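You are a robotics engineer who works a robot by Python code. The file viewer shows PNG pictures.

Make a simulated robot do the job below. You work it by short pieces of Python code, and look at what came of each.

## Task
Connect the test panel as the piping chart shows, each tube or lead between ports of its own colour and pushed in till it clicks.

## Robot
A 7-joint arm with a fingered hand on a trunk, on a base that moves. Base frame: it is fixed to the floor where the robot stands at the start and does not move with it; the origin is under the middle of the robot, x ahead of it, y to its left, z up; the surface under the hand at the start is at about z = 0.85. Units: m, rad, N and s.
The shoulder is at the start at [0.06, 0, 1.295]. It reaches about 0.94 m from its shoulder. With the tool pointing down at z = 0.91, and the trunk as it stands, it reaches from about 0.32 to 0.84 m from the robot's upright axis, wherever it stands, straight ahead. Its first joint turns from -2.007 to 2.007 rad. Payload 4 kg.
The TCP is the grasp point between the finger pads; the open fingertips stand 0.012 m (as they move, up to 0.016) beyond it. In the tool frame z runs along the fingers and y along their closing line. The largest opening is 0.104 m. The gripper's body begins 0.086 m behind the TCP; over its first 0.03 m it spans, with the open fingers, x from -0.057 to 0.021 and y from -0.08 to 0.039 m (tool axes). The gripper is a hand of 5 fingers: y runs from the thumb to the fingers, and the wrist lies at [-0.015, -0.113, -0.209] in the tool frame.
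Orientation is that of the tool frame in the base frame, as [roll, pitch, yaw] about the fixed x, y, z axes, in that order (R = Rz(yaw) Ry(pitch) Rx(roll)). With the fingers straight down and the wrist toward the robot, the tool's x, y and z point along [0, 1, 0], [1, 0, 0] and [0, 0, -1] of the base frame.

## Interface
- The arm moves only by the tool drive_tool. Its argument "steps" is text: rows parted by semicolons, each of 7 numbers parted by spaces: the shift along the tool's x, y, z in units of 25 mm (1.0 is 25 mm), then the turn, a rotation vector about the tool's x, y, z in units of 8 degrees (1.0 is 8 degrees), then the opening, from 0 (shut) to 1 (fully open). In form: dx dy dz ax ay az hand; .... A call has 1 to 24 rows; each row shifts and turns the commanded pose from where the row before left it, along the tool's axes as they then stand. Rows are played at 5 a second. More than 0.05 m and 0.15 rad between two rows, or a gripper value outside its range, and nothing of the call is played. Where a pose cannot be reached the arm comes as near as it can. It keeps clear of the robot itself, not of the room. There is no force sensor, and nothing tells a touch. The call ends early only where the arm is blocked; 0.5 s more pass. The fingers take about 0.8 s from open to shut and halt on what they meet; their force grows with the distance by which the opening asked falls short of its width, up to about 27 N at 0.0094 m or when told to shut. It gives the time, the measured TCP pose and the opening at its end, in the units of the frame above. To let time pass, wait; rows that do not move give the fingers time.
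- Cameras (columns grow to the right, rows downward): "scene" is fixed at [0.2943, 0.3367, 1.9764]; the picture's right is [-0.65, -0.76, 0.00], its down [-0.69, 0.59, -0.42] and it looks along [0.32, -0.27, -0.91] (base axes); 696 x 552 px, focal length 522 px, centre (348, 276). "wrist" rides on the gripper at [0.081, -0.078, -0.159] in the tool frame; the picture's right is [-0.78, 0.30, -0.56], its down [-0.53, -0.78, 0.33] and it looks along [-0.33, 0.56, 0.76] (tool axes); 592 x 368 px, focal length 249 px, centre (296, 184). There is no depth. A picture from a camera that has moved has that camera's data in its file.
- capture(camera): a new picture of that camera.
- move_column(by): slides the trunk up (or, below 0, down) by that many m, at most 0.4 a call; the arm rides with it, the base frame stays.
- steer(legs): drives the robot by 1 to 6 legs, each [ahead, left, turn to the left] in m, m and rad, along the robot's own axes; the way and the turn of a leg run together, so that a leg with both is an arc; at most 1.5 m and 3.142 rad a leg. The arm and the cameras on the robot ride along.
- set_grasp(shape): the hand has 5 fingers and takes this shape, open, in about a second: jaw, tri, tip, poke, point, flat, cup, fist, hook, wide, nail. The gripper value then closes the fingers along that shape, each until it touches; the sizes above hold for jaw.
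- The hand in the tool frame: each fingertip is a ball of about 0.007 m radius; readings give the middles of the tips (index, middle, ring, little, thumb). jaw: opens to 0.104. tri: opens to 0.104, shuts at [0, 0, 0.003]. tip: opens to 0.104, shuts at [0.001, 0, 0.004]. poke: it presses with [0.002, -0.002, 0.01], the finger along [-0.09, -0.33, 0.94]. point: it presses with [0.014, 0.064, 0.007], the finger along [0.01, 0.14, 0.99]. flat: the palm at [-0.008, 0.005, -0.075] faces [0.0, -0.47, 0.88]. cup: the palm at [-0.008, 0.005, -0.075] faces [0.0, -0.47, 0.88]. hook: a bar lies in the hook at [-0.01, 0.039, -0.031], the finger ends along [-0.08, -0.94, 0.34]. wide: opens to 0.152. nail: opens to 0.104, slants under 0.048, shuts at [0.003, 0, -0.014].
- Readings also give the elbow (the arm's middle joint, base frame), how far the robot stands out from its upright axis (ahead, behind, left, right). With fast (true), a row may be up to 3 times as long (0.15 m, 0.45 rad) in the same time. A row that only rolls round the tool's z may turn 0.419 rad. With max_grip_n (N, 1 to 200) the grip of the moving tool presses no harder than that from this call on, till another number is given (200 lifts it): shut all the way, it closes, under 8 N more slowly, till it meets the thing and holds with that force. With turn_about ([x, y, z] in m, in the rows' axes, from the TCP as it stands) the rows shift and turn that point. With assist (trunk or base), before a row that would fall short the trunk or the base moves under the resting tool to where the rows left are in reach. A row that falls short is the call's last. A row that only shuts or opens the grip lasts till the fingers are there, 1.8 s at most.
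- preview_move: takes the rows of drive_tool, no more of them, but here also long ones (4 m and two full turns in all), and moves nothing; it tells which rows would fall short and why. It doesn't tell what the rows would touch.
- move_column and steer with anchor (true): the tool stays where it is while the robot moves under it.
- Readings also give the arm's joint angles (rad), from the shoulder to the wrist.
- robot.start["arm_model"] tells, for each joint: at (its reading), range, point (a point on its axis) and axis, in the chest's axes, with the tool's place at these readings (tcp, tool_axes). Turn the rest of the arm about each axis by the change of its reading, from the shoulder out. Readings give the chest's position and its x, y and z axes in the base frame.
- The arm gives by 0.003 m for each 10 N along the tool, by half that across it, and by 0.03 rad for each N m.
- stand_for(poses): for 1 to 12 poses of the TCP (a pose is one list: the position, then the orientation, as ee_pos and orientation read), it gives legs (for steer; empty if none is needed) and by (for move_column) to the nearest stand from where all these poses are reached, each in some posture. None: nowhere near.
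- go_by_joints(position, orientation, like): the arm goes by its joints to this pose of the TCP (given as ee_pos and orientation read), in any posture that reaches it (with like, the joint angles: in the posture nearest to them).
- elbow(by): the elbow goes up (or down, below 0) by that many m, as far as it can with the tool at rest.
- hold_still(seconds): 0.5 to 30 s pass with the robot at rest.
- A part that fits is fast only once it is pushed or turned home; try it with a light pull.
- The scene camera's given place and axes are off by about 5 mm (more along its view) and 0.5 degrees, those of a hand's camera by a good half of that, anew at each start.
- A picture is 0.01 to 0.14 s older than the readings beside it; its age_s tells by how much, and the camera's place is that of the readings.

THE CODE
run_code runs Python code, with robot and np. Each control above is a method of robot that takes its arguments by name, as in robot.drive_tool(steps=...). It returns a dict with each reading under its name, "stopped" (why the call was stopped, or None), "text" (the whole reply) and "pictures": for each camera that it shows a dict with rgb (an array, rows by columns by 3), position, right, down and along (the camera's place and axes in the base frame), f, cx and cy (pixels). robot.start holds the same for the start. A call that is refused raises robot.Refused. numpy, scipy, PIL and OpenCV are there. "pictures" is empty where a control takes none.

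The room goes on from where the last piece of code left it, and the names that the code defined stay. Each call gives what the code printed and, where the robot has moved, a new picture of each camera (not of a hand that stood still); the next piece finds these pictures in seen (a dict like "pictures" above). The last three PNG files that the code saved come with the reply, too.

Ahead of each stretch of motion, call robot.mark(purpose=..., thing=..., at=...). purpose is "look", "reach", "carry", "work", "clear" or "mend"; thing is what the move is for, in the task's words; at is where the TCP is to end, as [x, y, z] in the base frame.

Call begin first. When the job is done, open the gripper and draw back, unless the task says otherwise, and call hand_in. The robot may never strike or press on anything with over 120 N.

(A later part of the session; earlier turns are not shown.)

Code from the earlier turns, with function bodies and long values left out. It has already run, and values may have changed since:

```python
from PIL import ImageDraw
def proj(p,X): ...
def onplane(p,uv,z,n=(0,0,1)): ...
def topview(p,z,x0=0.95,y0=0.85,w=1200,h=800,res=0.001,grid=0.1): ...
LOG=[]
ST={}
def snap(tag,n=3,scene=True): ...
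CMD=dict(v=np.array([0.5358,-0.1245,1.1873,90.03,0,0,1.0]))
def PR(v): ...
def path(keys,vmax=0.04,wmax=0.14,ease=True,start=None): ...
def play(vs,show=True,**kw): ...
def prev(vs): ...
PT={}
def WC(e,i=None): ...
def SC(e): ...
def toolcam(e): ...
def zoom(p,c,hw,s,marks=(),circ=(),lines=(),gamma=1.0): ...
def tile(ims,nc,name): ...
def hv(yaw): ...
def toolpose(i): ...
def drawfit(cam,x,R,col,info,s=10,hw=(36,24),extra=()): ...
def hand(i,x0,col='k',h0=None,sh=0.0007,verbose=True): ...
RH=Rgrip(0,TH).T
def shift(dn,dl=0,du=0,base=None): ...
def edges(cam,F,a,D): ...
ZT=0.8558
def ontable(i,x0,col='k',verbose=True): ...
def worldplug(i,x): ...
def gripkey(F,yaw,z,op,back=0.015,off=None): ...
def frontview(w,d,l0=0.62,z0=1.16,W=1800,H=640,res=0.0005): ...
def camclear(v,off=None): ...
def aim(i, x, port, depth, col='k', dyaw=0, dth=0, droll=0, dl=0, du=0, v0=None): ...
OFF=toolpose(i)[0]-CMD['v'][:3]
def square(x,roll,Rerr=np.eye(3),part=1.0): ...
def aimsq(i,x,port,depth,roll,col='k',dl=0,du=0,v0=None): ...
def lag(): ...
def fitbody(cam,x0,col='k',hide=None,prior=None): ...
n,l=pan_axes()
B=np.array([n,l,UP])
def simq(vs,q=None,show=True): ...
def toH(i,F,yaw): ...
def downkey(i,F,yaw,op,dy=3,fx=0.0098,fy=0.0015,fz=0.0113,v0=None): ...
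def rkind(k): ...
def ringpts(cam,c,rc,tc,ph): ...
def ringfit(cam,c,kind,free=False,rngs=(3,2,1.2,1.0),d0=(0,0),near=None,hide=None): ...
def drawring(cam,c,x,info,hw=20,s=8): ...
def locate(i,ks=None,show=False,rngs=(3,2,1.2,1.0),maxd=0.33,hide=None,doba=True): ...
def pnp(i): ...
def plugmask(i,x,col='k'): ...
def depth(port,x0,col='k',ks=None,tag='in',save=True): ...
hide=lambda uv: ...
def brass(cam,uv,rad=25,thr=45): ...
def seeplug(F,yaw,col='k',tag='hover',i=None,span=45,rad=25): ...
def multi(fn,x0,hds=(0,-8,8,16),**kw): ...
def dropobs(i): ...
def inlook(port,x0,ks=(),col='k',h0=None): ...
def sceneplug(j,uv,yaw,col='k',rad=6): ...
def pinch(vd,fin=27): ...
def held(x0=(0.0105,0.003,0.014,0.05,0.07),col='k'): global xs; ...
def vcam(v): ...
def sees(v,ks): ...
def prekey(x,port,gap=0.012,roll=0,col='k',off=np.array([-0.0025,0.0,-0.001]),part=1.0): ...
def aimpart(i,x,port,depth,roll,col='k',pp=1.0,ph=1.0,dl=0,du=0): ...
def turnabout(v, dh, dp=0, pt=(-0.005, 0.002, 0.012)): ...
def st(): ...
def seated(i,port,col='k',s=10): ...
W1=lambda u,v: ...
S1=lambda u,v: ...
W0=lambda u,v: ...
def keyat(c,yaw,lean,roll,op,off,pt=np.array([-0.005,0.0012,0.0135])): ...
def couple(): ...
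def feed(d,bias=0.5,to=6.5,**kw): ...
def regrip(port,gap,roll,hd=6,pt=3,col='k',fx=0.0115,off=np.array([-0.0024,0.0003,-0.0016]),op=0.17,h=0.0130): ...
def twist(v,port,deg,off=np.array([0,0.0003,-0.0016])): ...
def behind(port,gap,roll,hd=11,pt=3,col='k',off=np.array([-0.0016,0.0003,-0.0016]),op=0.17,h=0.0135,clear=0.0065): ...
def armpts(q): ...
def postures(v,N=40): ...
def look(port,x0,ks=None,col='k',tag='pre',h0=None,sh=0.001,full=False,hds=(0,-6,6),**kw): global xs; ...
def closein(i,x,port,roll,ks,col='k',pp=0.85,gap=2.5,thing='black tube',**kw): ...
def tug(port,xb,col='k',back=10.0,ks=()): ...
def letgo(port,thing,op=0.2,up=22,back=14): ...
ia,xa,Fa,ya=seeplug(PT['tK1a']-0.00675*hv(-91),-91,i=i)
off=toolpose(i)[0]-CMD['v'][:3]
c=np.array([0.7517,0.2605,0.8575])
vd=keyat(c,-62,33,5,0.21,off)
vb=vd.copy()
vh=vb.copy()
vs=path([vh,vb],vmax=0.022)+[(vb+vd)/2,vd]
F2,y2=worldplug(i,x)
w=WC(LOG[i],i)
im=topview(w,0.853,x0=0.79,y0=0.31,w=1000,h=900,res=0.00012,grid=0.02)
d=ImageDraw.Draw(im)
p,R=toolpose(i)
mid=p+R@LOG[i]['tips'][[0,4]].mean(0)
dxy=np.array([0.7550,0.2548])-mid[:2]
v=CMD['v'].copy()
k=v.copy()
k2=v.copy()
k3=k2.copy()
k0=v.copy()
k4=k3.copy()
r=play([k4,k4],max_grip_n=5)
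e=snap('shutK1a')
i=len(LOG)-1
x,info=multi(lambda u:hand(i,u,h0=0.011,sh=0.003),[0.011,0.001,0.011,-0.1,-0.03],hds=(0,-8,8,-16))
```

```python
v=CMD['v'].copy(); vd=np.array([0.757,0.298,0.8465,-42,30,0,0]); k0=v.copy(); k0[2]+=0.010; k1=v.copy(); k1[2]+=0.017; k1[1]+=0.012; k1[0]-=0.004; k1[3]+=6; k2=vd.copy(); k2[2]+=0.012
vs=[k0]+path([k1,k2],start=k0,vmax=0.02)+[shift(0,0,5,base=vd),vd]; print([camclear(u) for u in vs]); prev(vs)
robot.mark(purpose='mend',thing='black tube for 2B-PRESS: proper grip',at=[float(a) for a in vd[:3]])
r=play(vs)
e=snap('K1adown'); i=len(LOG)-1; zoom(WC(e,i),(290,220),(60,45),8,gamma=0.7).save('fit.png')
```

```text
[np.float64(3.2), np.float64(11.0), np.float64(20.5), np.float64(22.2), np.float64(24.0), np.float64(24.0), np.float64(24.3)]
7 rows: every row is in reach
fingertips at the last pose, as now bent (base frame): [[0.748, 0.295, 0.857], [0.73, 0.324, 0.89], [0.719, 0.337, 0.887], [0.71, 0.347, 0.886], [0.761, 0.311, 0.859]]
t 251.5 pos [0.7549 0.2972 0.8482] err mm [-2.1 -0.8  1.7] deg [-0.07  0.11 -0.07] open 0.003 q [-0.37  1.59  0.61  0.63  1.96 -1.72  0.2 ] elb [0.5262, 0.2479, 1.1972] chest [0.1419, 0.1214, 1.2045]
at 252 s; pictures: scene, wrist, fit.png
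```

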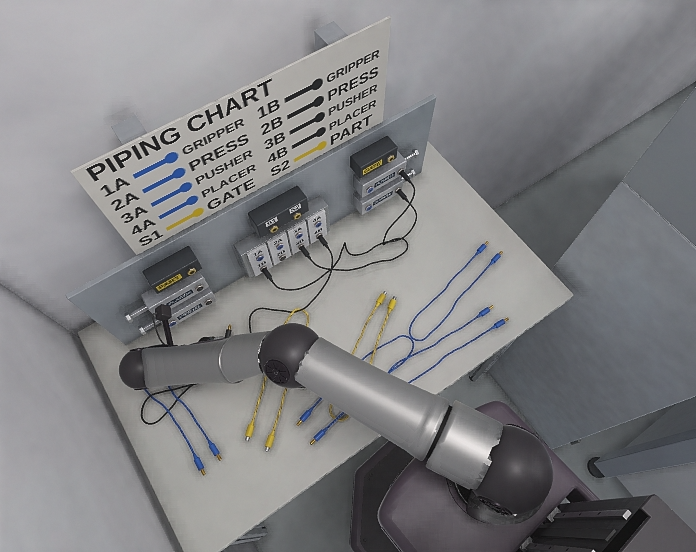

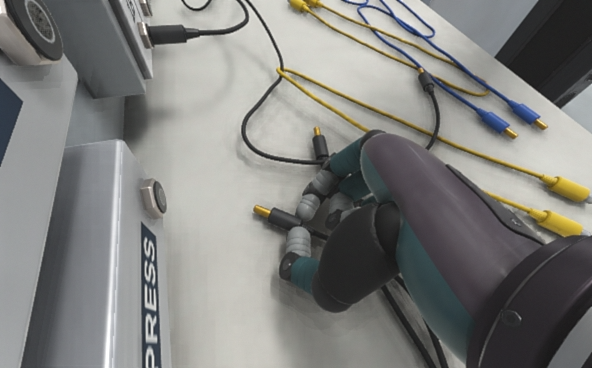

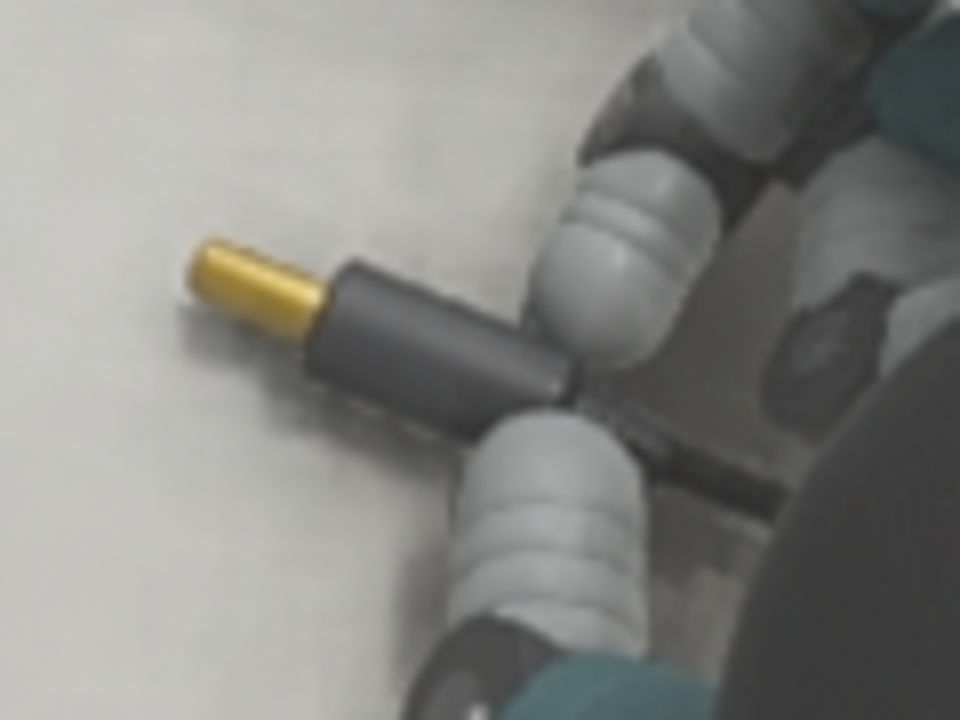

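```python
x,info=multi(lambda u:ontable(i,u),[0.0205,0.001,0.008,-0.1,0],hds=(0,-4,4)); F2,y2=worldplug(i,x); print(F2,y2)
v=CMD['v'].copy(); v[6]=0.22; v[2]+=0.002
vd=downkey(i,F2,y2,0.22,dy=0,fx=0.0095,fz=0.0122); print(vd.round(4),camclear(vd))
k=vd.copy(); k[2]+=0.004
r=play([v,(v+k)/2,k,vd],max_grip_n=200)
i,x,F2,y2=seeplug(F2,y2)
```

```text
fit [19.9  1.1  7. ] [-5.   0.1] {'end': (5, -0.03), 'body': (11, 0.07), 'front': (3, 0.15), 'tip': (10, -0.15), 'rim': (5, -0.02)}
[0.771  0.2862 0.8558] -47.09463209642873
[  0.765    0.2915   0.8412 -47.0321  30.       0.       0.22  ] 8.9
t 252.9 pos [0.7633 0.2915 0.8428] err mm [-1.7  0.   1.6] deg [-0.09  0.57  0.23] open 0.0205 q [-0.4   1.67  0.61  0.44  1.98 -1.79  0.16] elb [0.5204, 0.2558, 1.1724] chest [0.1417, 0.1213, 1.2044]
Traceback (most recent call last):
  File "code172", line 6, in <module>
    i,x,F2,y2=seeplug(F2,y2)
              ~~~~~~~^^^^^^^
  File "code97", line 13, in seeplug
    c=brass(w,proj(w,F+hv(yaw)*lt/2),rad); M=onplane(w,c,ZT); best=None
                                             ~~~~~~~^^^^^^^^
  File "code2", line 15, in onplane
    n=np.array(n,float); d=ray(p,uv); return p['position']+d*(z-n@p['position'])/(n@d)
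                           ~~~^^^^^^
  File "code2", line 13, in ray
    d=np.array([(uv[0]-p['cx'])/p['f'],(uv[1]-p['cy'])/p['f'],1.])@camR(p); return d/np.linalg.norm(d)
                 ~~^^^
TypeError: 'NoneType' object is not subscriptable
at 253 s; pictures: scene, wrist
```

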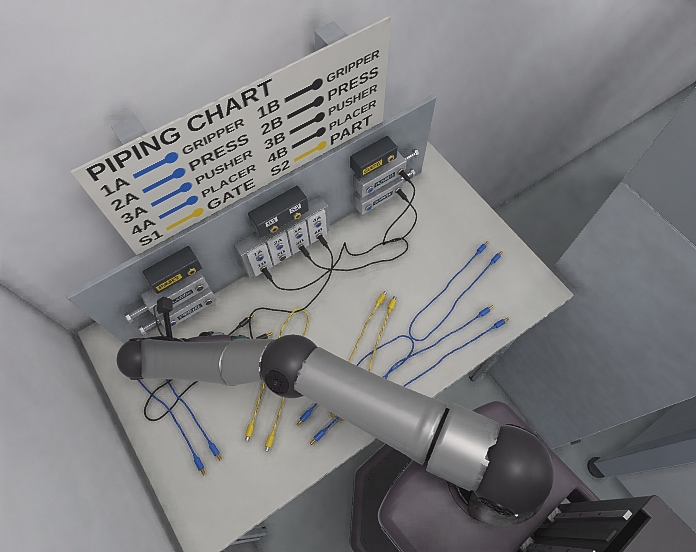

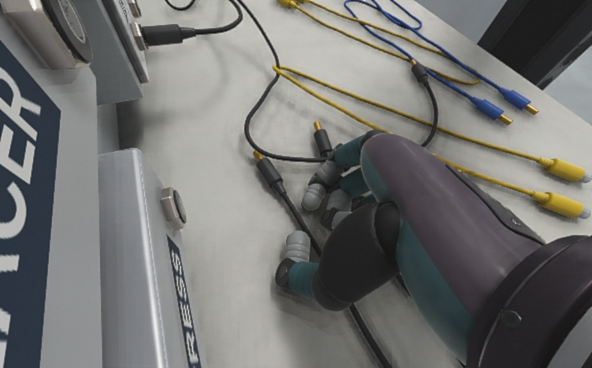

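```python
i=len(LOG)-1; w=WC(LOG[i],i)
im=topview(w,0.8558,x0=0.80,y0=0.32,w=1200,h=1100,res=0.00012,grid=0.02); im.save('top.png')
M=onplane(w,(259,157),ZT); print(M)
_,xa,Fa,ya=seeplug(M-0.00675*hv(-82),-82,i=i,rad=8)
M=onplane(w,(317,125),ZT); _,xb,Fb,yb=seeplug(M-0.00675*hv(-95),-95,i=i,rad=8)
```

```text
[0.7631 0.2302 0.8558]
on table [ 41.4 -37.9  11.2] [-40.7  -0. ] {'end': (4, 0.1), 'body': (26, 0.05), 'front': (2, 0.55), 'tip': (6, -0.04), 'rim': (4, 0.04), 'rear': (3, 0.39)} tips [[-5.5, -12.9, 15.2], [-6.8, 16.5, 16.6]]
plug front [0.7629 0.2371 0.8558] heading -87.6 moved mm [ 0.7  0.3 -0. ]
on table [  6.1 -89.   10.7] [-61.4  -0.1] {'end': (5, -0.56), 'body': (32, 0.01), 'front': (6, -0.03), 'tip': (14, -0.32), 'rim': (5, 0.44)} tips [[-5.5, -12.9, 15.2], [-6.8, 16.5, 16.6]]
plug front [0.7014 0.2281 0.8558] heading -108.3 moved mm [2.6 3.8 0. ]
at 253 s; pictures: top.png, fit.png
```

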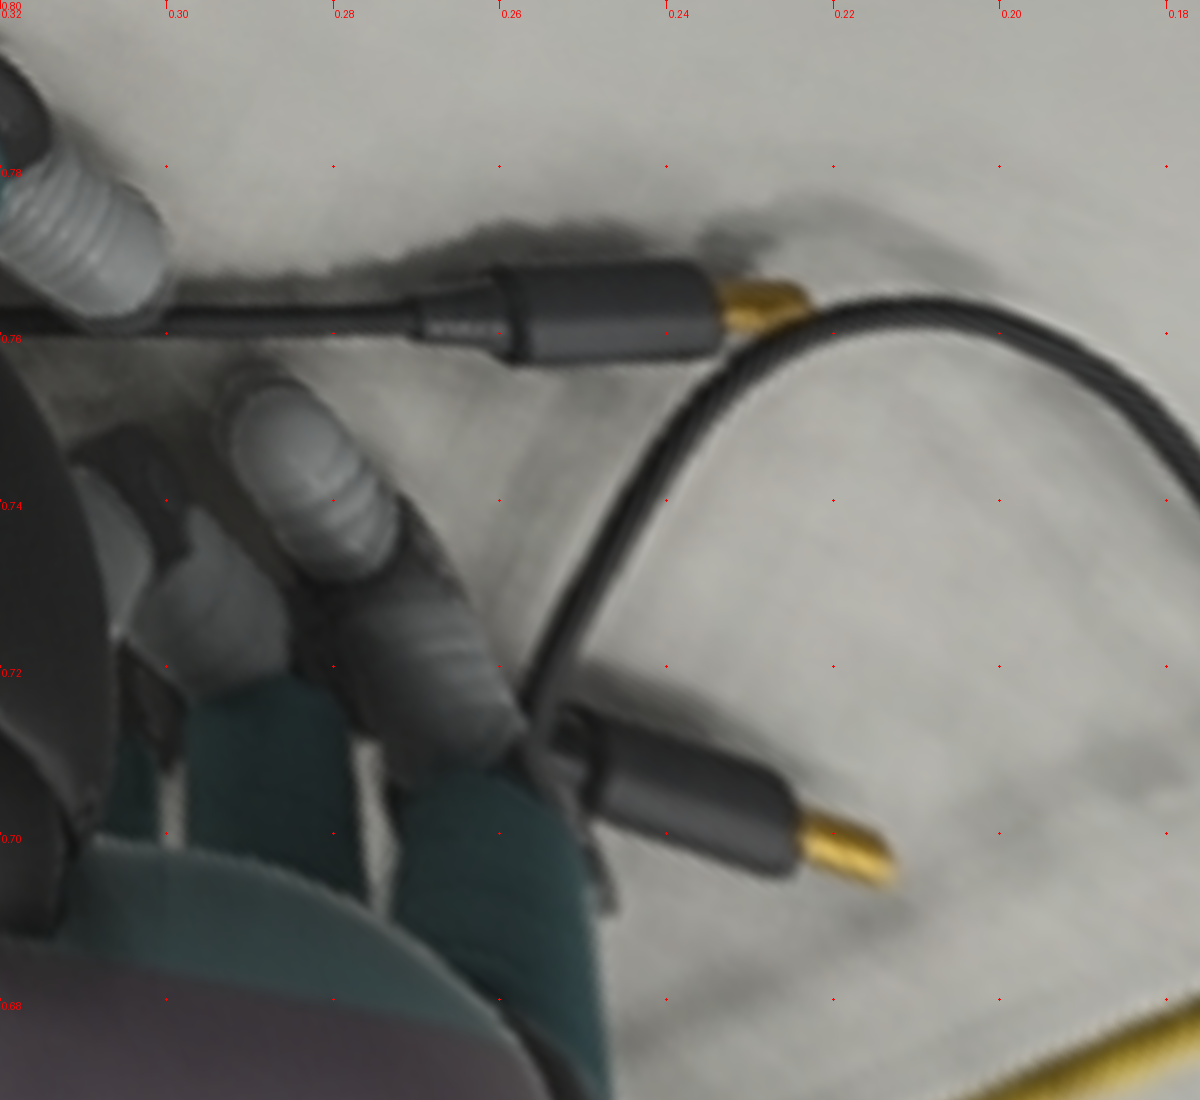

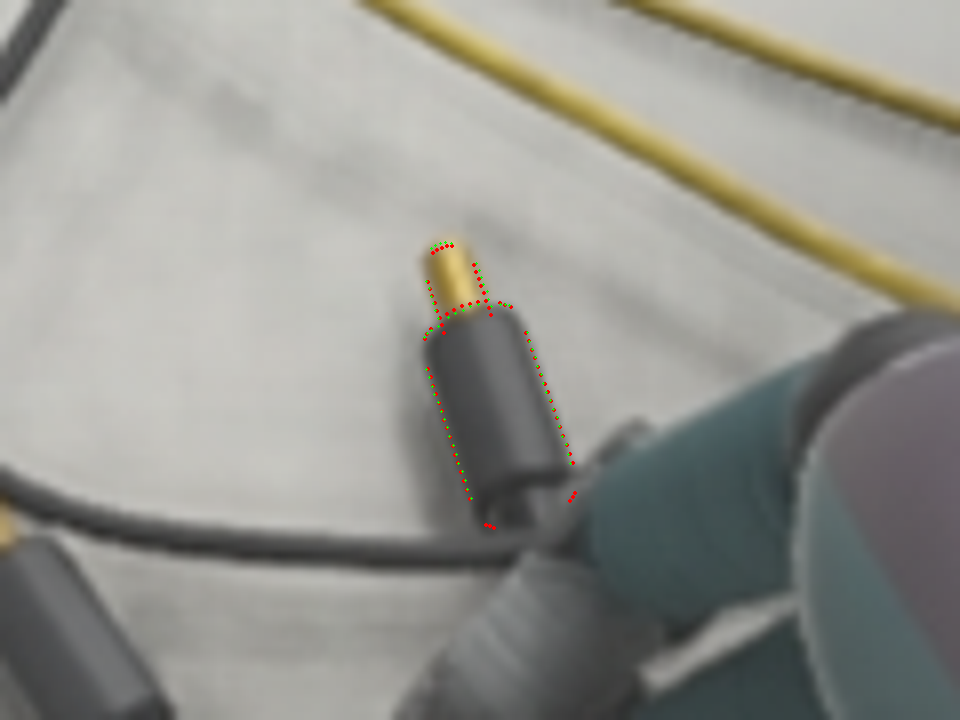

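```python
off=np.array([-0.002,0.0005,-0.0016]); c=Fb-0.0135*hv(yb); c[2]=0.8575
vd=keyat(c,-82,30,0,0.23,off); p,R=PR(vd); print(vd.round(4),camclear(vd,off),(B@(p+off+R@np.array([-0.015,-0.113,-0.209]))).round(3))
hov=vd.copy(); hov[2]=0.872; k0=CMD['v'].copy(); k0[2]=0.862; k0[0]-=0.004; k0[6]=0.23; k1=np.array([0.728,0.262,0.885,-62,30,0,0.23])
vs=path([k0,k1,hov],vmax=0.025); print([camclear(u,off) for u in vs]); prev(vs)
for u in vs: p,R=PR(u); print((B@(p+off+R@np.array([-0.015,-0.113,-0.209]))).round(3),end='')
```

```text
[  0.7072   0.2353   0.8456 -82.      30.       0.       0.23  ] 26.4 [0.756 0.452 1.017]
[np.float64(6.9), np.float64(11.2), np.float64(15.9), np.float64(18.5), np.float64(20.0), np.float64(20.5), np.float64(22.5)]
7 rows: every row is in reach
fingertips at the last pose, as now bent (base frame): [[0.688, 0.237, 0.884], [0.705, 0.268, 0.908], [0.706, 0.287, 0.908], [0.705, 0.299, 0.907], [0.722, 0.243, 0.886]]
[0.711 0.535 1.025][0.708 0.529 1.044][0.714 0.513 1.054][0.724 0.495 1.057][0.737 0.477 1.055][0.751 0.458 1.048][0.756 0.452 1.044]
at 253 s; pictures: scene, wrist
```

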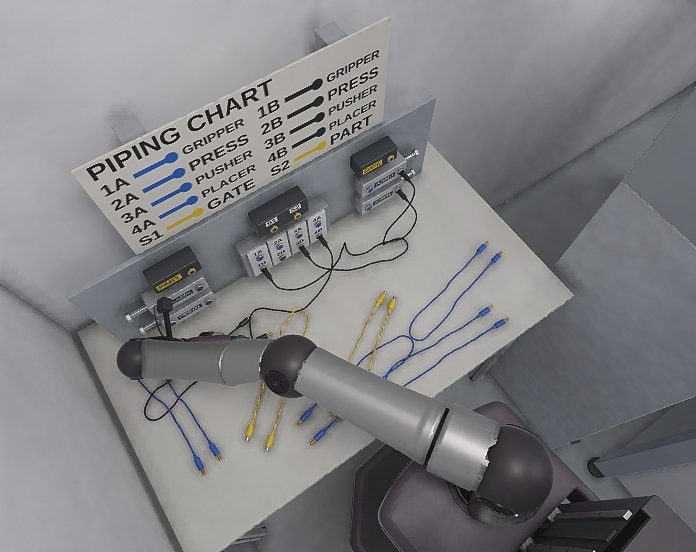

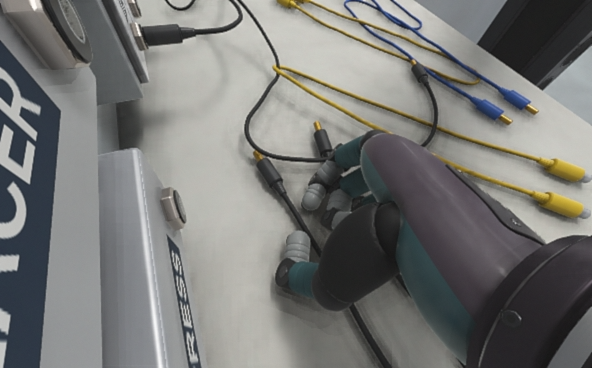

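```python
ims=[]
for j in [len(LOG)-1]+[k for k,e in enumerate(LOG) if e['tag'] in('in4B','held')][-3:]:
    e=LOG[j]; s=SC(e); wr=e['p']+e['R']@np.array([-0.015,-0.113,-0.209]); ims.append(zoom(s,proj(s,wr),(40,40),6,gamma=0.7,circ=[(wr,0.03),(wr,0.04)]))
tile(ims,4,'z.png')
```

```text
at 253 s; pictures: z.png
```

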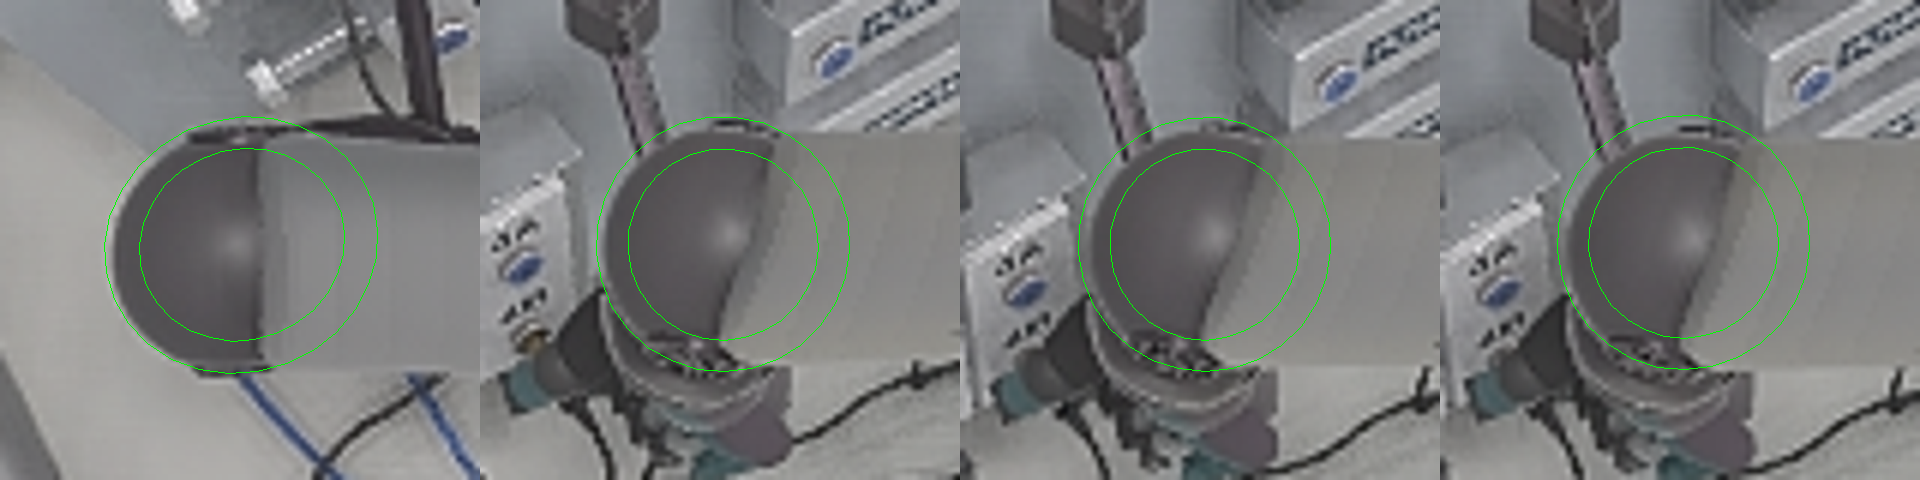

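```python
def wristn(v,off=OFF): p,R=PR(v); return (B@(p+off+R@np.array([-0.015,-0.113,-0.209]))).round(3)
vd=keyat(c,-80,30,3,0.23,off); hov=vd.copy(); hov[2]=0.872; print(wristn(vd,off))
robot.mark(purpose='reach',thing='black tube for 2B-PRESS, first plug',at=[float(a) for a in vd[:3]])
r=play(path([k0,k1,hov],vmax=0.025))
i,x,F2,y2=seeplug(Fb,yb,rad=12)
```

```text
[0.743 0.452 1.023]
t 255.2 pos [0.7056 0.2363 0.8691] err mm [-2.5  0.9 -2.9] deg [-0.1   0.23  0.06] open 0.0246 q [-0.16  1.54  0.72  0.72  2.22 -1.84  0.7 ] elb [0.5461, 0.1751, 1.2176] chest [0.1417, 0.1215, 1.2048]
on table [ 11.7  -0.6 -14.1] [-16.9   0.8] {'end': (3, 0.29), 'body': (11, -0.19), 'front': (3, 0.02), 'tip': (8, 0.3), 'rim': (5, -0.13)} tips [[-5.7, -19.3, 11.8], [-5.6, 19.8, 14.5]]
plug front [0.7073 0.2251 0.8558] heading -96.9 moved mm [ 5.8 -2.9 -0. ]
at 255 s; pictures: scene, wrist, fit.png
```

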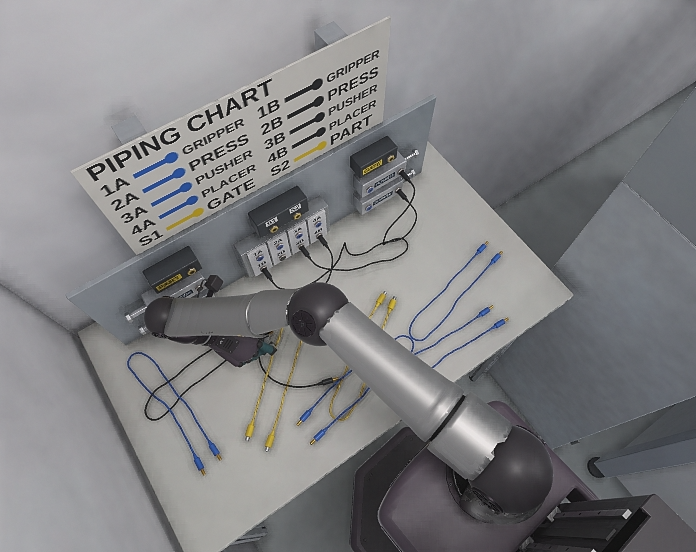

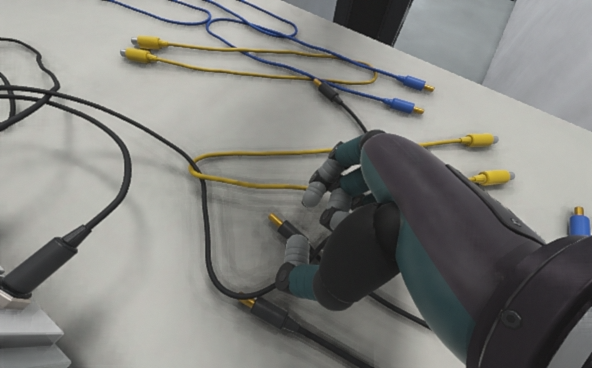

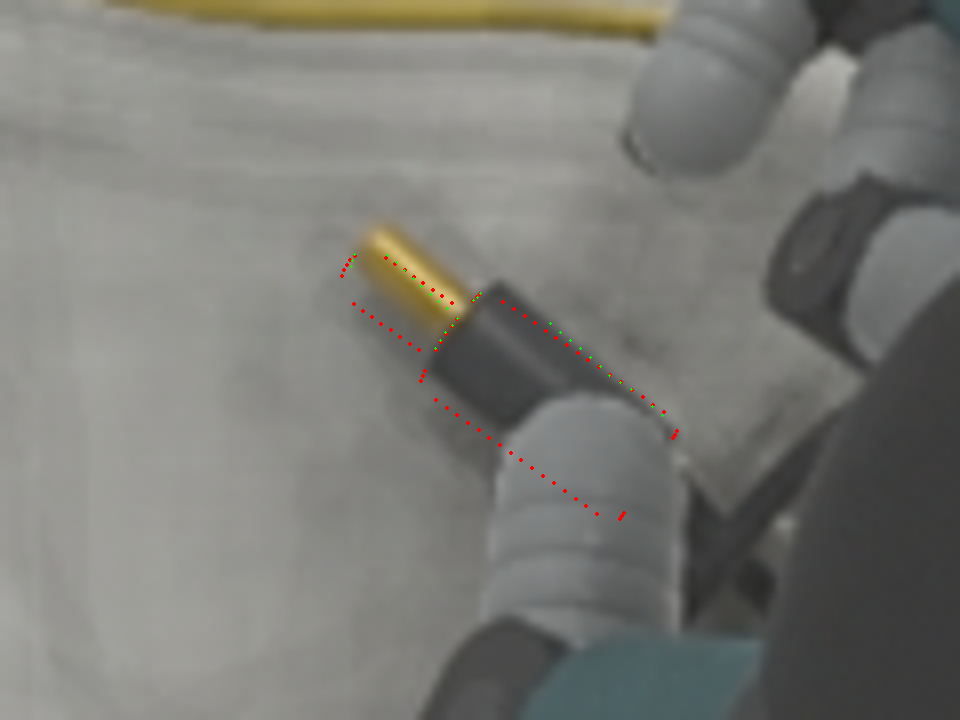

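```python
import inspect
e=snap('hoverK1b'); i=len(LOG)-1
x,info=multi(lambda u:ontable(i,u),toH(i,[0.706,0.225,ZT],-106))
F2,y2=worldplug(i,x); print(F2.round(4),y2,(e['tips'][[0,4]]@RH*1e3).round(1))
drawfit(toolcam(e),x,RH,'k',info,s=8,hw=(60,45)).save('fit.png')
from PIL import Image
Image.fromarray(e['rgb'] if 'rgb' in e else WC(e,i)['rgb']).resize((1184,736),Image.BICUBIC).save('w.png')
print(e.keys())
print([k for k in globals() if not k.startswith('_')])
```

```text
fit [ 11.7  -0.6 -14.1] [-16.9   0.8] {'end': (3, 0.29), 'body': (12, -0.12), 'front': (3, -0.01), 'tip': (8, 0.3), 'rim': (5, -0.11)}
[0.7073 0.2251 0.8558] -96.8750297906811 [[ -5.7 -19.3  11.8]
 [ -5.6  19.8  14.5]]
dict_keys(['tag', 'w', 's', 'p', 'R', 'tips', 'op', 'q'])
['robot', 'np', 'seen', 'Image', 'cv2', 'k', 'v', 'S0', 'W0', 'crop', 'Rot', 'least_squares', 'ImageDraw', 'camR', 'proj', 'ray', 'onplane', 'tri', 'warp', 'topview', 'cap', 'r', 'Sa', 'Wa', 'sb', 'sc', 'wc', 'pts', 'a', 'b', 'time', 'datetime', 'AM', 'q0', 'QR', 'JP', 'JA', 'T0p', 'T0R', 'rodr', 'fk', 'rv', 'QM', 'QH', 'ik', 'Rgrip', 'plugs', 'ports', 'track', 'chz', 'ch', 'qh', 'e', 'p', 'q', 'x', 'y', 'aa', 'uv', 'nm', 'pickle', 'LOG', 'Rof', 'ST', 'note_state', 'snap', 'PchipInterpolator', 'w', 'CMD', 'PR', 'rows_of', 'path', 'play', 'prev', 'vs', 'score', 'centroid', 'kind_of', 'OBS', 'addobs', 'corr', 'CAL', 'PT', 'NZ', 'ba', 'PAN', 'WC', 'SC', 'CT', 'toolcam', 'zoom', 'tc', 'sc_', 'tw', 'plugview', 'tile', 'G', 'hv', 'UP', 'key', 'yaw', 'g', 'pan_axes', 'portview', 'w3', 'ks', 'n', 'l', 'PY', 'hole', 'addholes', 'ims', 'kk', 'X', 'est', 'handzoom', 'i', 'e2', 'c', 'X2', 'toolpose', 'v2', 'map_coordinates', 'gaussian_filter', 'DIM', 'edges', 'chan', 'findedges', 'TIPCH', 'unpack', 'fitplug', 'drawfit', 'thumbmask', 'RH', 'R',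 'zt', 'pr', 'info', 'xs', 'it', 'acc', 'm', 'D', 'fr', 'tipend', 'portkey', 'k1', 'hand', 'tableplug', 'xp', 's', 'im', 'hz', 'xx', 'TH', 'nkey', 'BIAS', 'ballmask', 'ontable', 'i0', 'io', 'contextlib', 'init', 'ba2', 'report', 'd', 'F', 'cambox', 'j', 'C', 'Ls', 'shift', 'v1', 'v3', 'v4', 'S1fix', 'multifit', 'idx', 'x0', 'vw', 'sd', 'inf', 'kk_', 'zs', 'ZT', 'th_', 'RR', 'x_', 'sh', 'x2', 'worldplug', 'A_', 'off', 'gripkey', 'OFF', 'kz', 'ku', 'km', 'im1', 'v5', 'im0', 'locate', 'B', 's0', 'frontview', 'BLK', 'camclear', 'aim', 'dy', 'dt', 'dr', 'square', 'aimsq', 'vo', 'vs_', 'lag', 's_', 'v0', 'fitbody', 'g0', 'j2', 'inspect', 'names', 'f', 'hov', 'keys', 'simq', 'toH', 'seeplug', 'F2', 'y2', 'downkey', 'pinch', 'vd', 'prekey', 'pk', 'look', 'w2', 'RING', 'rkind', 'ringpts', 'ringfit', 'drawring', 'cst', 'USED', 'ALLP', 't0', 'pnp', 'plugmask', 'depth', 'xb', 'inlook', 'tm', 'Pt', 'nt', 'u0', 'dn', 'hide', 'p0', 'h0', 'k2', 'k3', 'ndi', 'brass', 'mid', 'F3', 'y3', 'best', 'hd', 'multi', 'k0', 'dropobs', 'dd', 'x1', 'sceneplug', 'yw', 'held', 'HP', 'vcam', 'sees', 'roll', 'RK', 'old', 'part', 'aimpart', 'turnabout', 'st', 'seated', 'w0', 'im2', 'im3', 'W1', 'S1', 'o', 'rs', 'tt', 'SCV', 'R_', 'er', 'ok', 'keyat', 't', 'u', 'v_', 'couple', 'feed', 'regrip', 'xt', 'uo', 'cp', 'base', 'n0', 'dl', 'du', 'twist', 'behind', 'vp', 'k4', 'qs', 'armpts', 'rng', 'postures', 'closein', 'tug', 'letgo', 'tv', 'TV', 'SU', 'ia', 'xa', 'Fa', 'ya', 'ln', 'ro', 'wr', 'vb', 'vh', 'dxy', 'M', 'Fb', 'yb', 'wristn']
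at 255 s; pictures: fit.png, w.png
```

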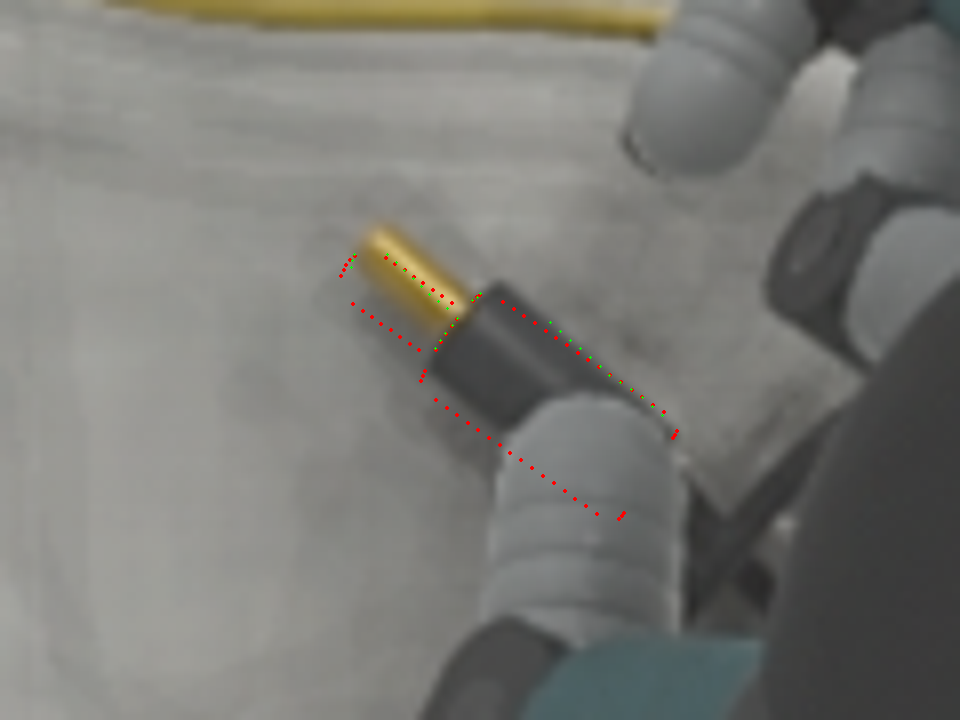

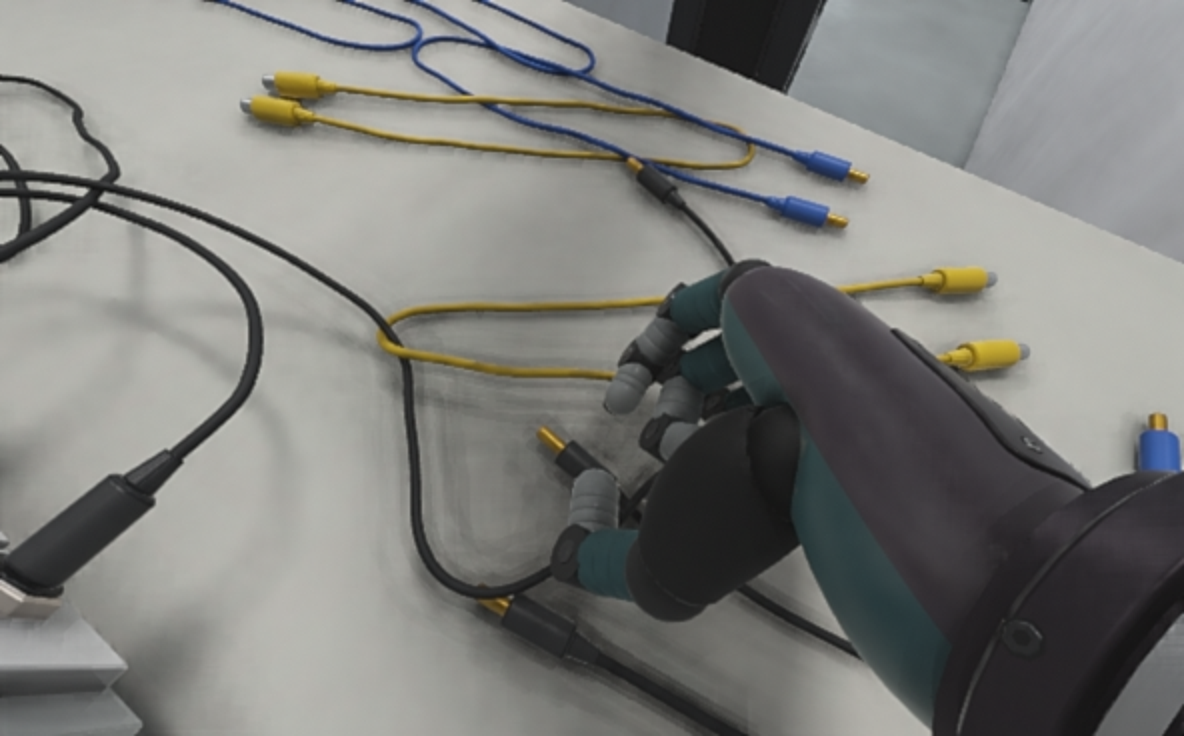

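```python
w=WC(e,i); s=SC(e)
tipuv=np.array([544/2,433/2]); 
print(onplane(w,tipuv,ZT), onplane(w,[563/2,450/2],ZT))
for yw,Fg in [(-106,[0.704,0.224,ZT]),(-110,[0.703,0.224,ZT]),(-102,[0.704,0.225,ZT])]:
    x,info=ontable(i,toH(i,Fg,yw)); print(worldplug(i,x))
drawfit(toolcam(e),x,RH,'k',info,s=8,hw=(60,45)).save('fit.png')
zoom(s,proj(s,[0.71,0.25,ZT]),(70,60),7,gamma=0.7).save('s.png')
topview(w,ZT,x0=0.83,y0=0.40,w=1000,h=800,res=0.0003,grid=0.05).save('tv.png')
```

```text
[0.7025 0.2141 0.8558] [0.7051 0.2244 0.8558]
on table [ 11.7  -0.6 -14.1] [-16.8   0.8] {'end': (3, 0.29), 'body': (11, -0.2), 'front': (3, -0.01), 'tip': (8, 0.3), 'rim': (5, -0.11)} tips [[-5.7, -19.3, 11.8], [-5.6, 19.8, 14.5]]
(array([0.7073, 0.2251, 0.8558]), np.float64(-96.82693433402068))
on table [ 11.7  -0.6 -14.1] [-16.8   0.8] {'end': (3, 0.29), 'body': (11, -0.2), 'front': (3, -0.02), 'tip': (8, 0.3), 'rim': (5, -0.11)} tips [[-5.7, -19.3, 11.8], [-5.6, 19.8, 14.5]]
(array([0.7073, 0.2251, 0.8558]), np.float64(-96.82669605035069))
on table [ 11.7  -0.6 -14.1] [-16.8   0.8] {'end': (3, 0.29), 'body': (11, -0.2), 'front': (3, -0.01), 'tip': (8, 0.3), 'rim': (5, -0.11)} tips [[-5.7, -19.3, 11.8], [-5.6, 19.8, 14.5]]
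(array([0.7073, 0.2251, 0.8558]), np.float64(-96.82691648772501))
at 255 s; pictures: fit.png, s.png, tv.png
```

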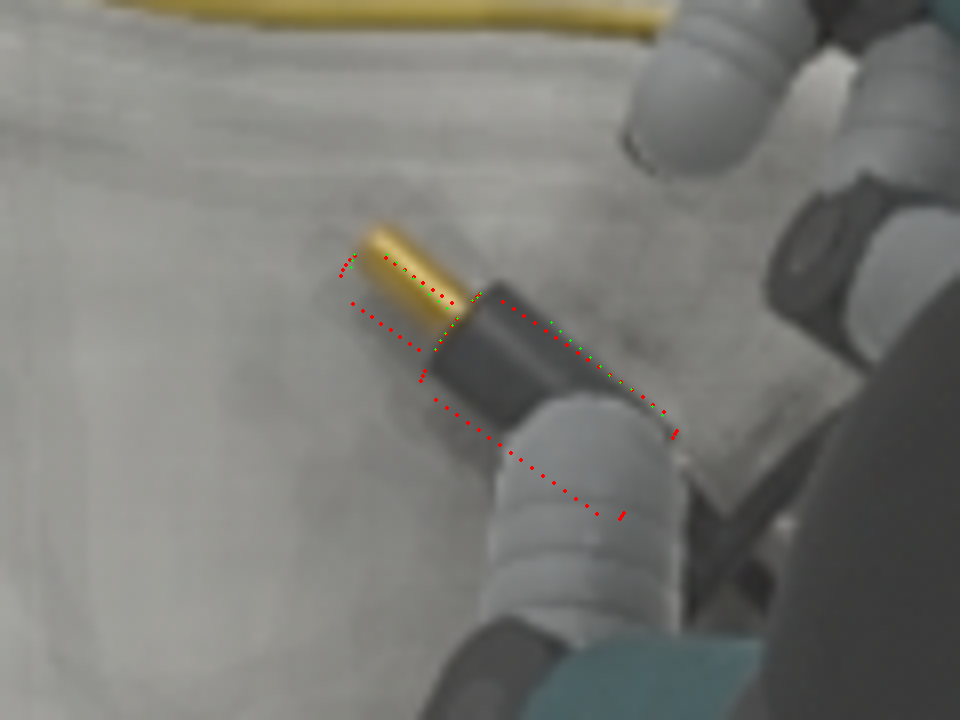

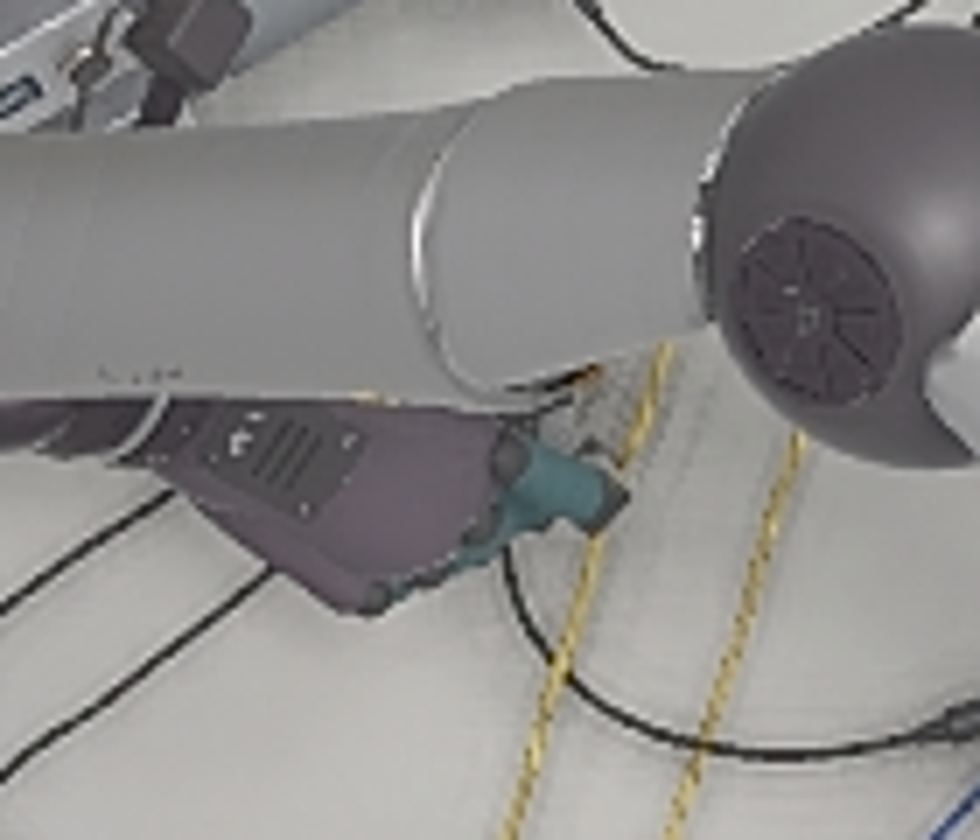

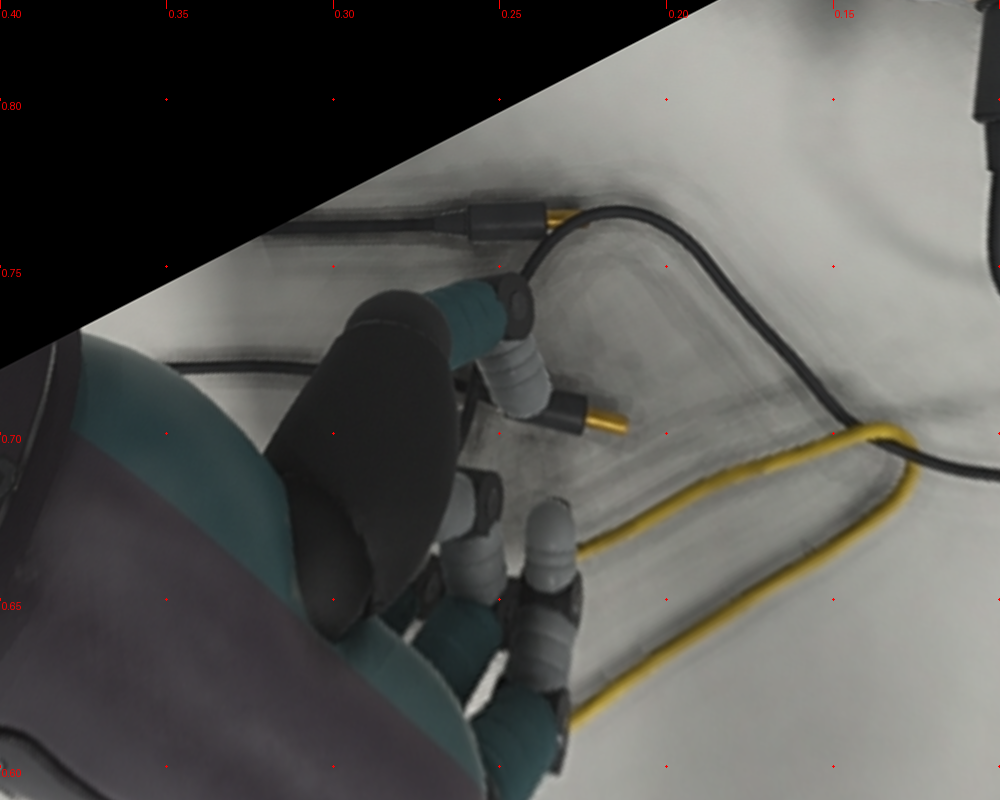

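```python
Fb=np.array([0.7055,0.2245,ZT]); yb=-102
p,R=toolpose(i); off=p-CMD['v'][:3]; print(off)
c=Fb-hv(yb)*0.013; c[2]=0.8575
vd=keyat(c,-80,30,3,0.23,off); print(vd.round(4),wristn(vd),camclear(vd))
# where would the fingertips be
dp=vd[:3]-CMD['v'][:3]; print((e['tips']@R.T+p+dp).round(4))
```

```text
[-0.0029  0.0013 -0.0021]
[  0.7115   0.2309   0.8461 -80.      30.       3.       0.23  ] [0.746 0.449 1.025] 30.8
[[0.6881 0.2343 0.8549]
 [0.7048 0.2635 0.8805]
 [0.7058 0.2824 0.8789]
 [0.704  0.2947 0.8788]
 [0.7264 0.241  0.8593]]
at 255 s; pictures: none, as the robot has not moved
```

```python
robot.mark(purpose='reach',thing='black tube, plug for 2B',at=[float(a) for a in vd[:3]])
v1=vd.copy(); v1[2]+=0.007
play([v1,vd]); print(ST['p'])
if ST['p'][2]<0.8475:
    v=vd.copy(); v[6]=0; play([v],max_grip_n=5,show=False); play([v],max_grip_n=20)
    e=snap('closedK1b'); i=len(LOG)-1
    print((e['tips'][[0,4]]@RH*1e3).round(1),e['op'])
    x,info=multi(lambda u:ontable(i,u),[0.008,0.002,0.012,0.0,0.0],hds=(0,-8,8,-16))
    drawfit(toolcam(e),x,RH,'k',info,s=8,hw=(60,45)).save('fit.png')
```

```text
t 256.1 pos [0.7094 0.2313 0.8454] err mm [-2.1  0.4 -0.7] deg [ 0.17  0.37 -0.05] open 0.0242 q [-0.18  1.6   0.7   0.65  2.2  -1.83  0.66] elb [0.5446, 0.1824, 1.1942] chest [0.1413, 0.1213, 1.2049]
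[0.7094 0.2313 0.8454]
t 258.5 pos [0.7073 0.2304 0.8457] err mm [-4.2 -0.5 -0.4] deg [0.09 0.46 0.12] open 0.0052 q [-0.18  1.6   0.7   0.65  2.2  -1.83  0.66] elb [0.5454, 0.1807, 1.1968] chest [0.1419, 0.1216, 1.2041]
[[-3.6 -7.5 14.3]
 [-6.5 11.5 14. ]] 0.0052
fit [6.1 0.8 9.8] [-1.7  0.2] {'end': (5, -0.41), 'body': (1, -0.06), 'front': (6, 0.07), 'tip': (14, -0.16), 'rim': (5, 0.2), 'rear': (4, 0.32)}
at 259 s; pictures: scene, wrist, fit.png
```

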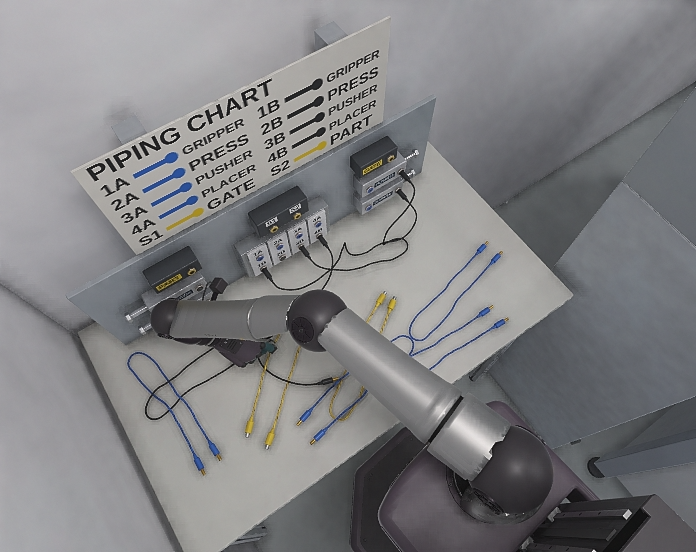

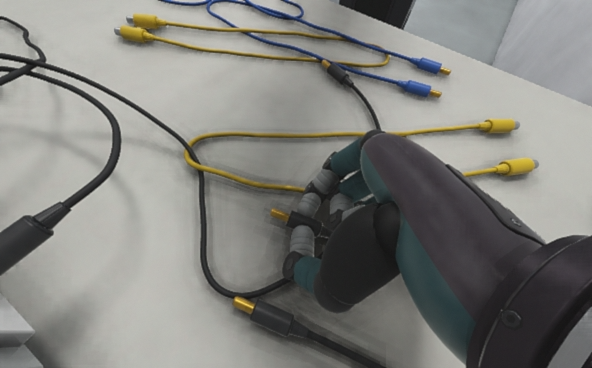

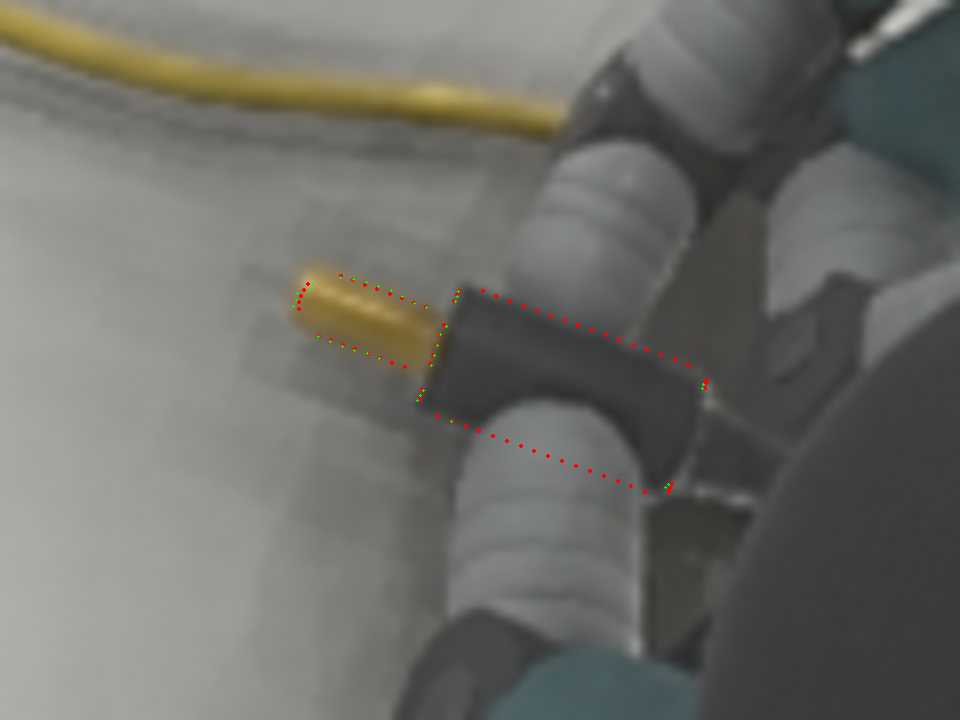

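```python
s=SC(e); w=WC(e,i)
zoom(s,proj(s,[0.72,0.10,0.89]),(90,70),6,gamma=0.8,marks=[PT['2B'],PT['2B']-0.05*n,PT['2B']-0.1*n]).save('s.png')
print(n,l,PT['2B'])
xg=np.array([0.0075,0.0015,0.0115,0.02,0.05])
for ro in (0,3,6):
    pk=prekey(xg,'2B',0.011,ro); print(pk.round(4),camclear(shift(25,base=pk)))
```

```text
[ 0.9942 -0.1077  0.    ] [0.1077 0.9942 0.    ] [0.8049 0.0962 0.9168]
[ 0.7749  0.0983  0.9067 -7.3251 27.1346  0.      0.    ] 35.2
[ 0.775   0.0989  0.9066 -7.3267 27.0747  3.      0.    ] 27.3
[ 0.775   0.0995  0.9066 -7.3314 27.0143  6.      0.    ] 20.0
at 259 s; pictures: s.png
```

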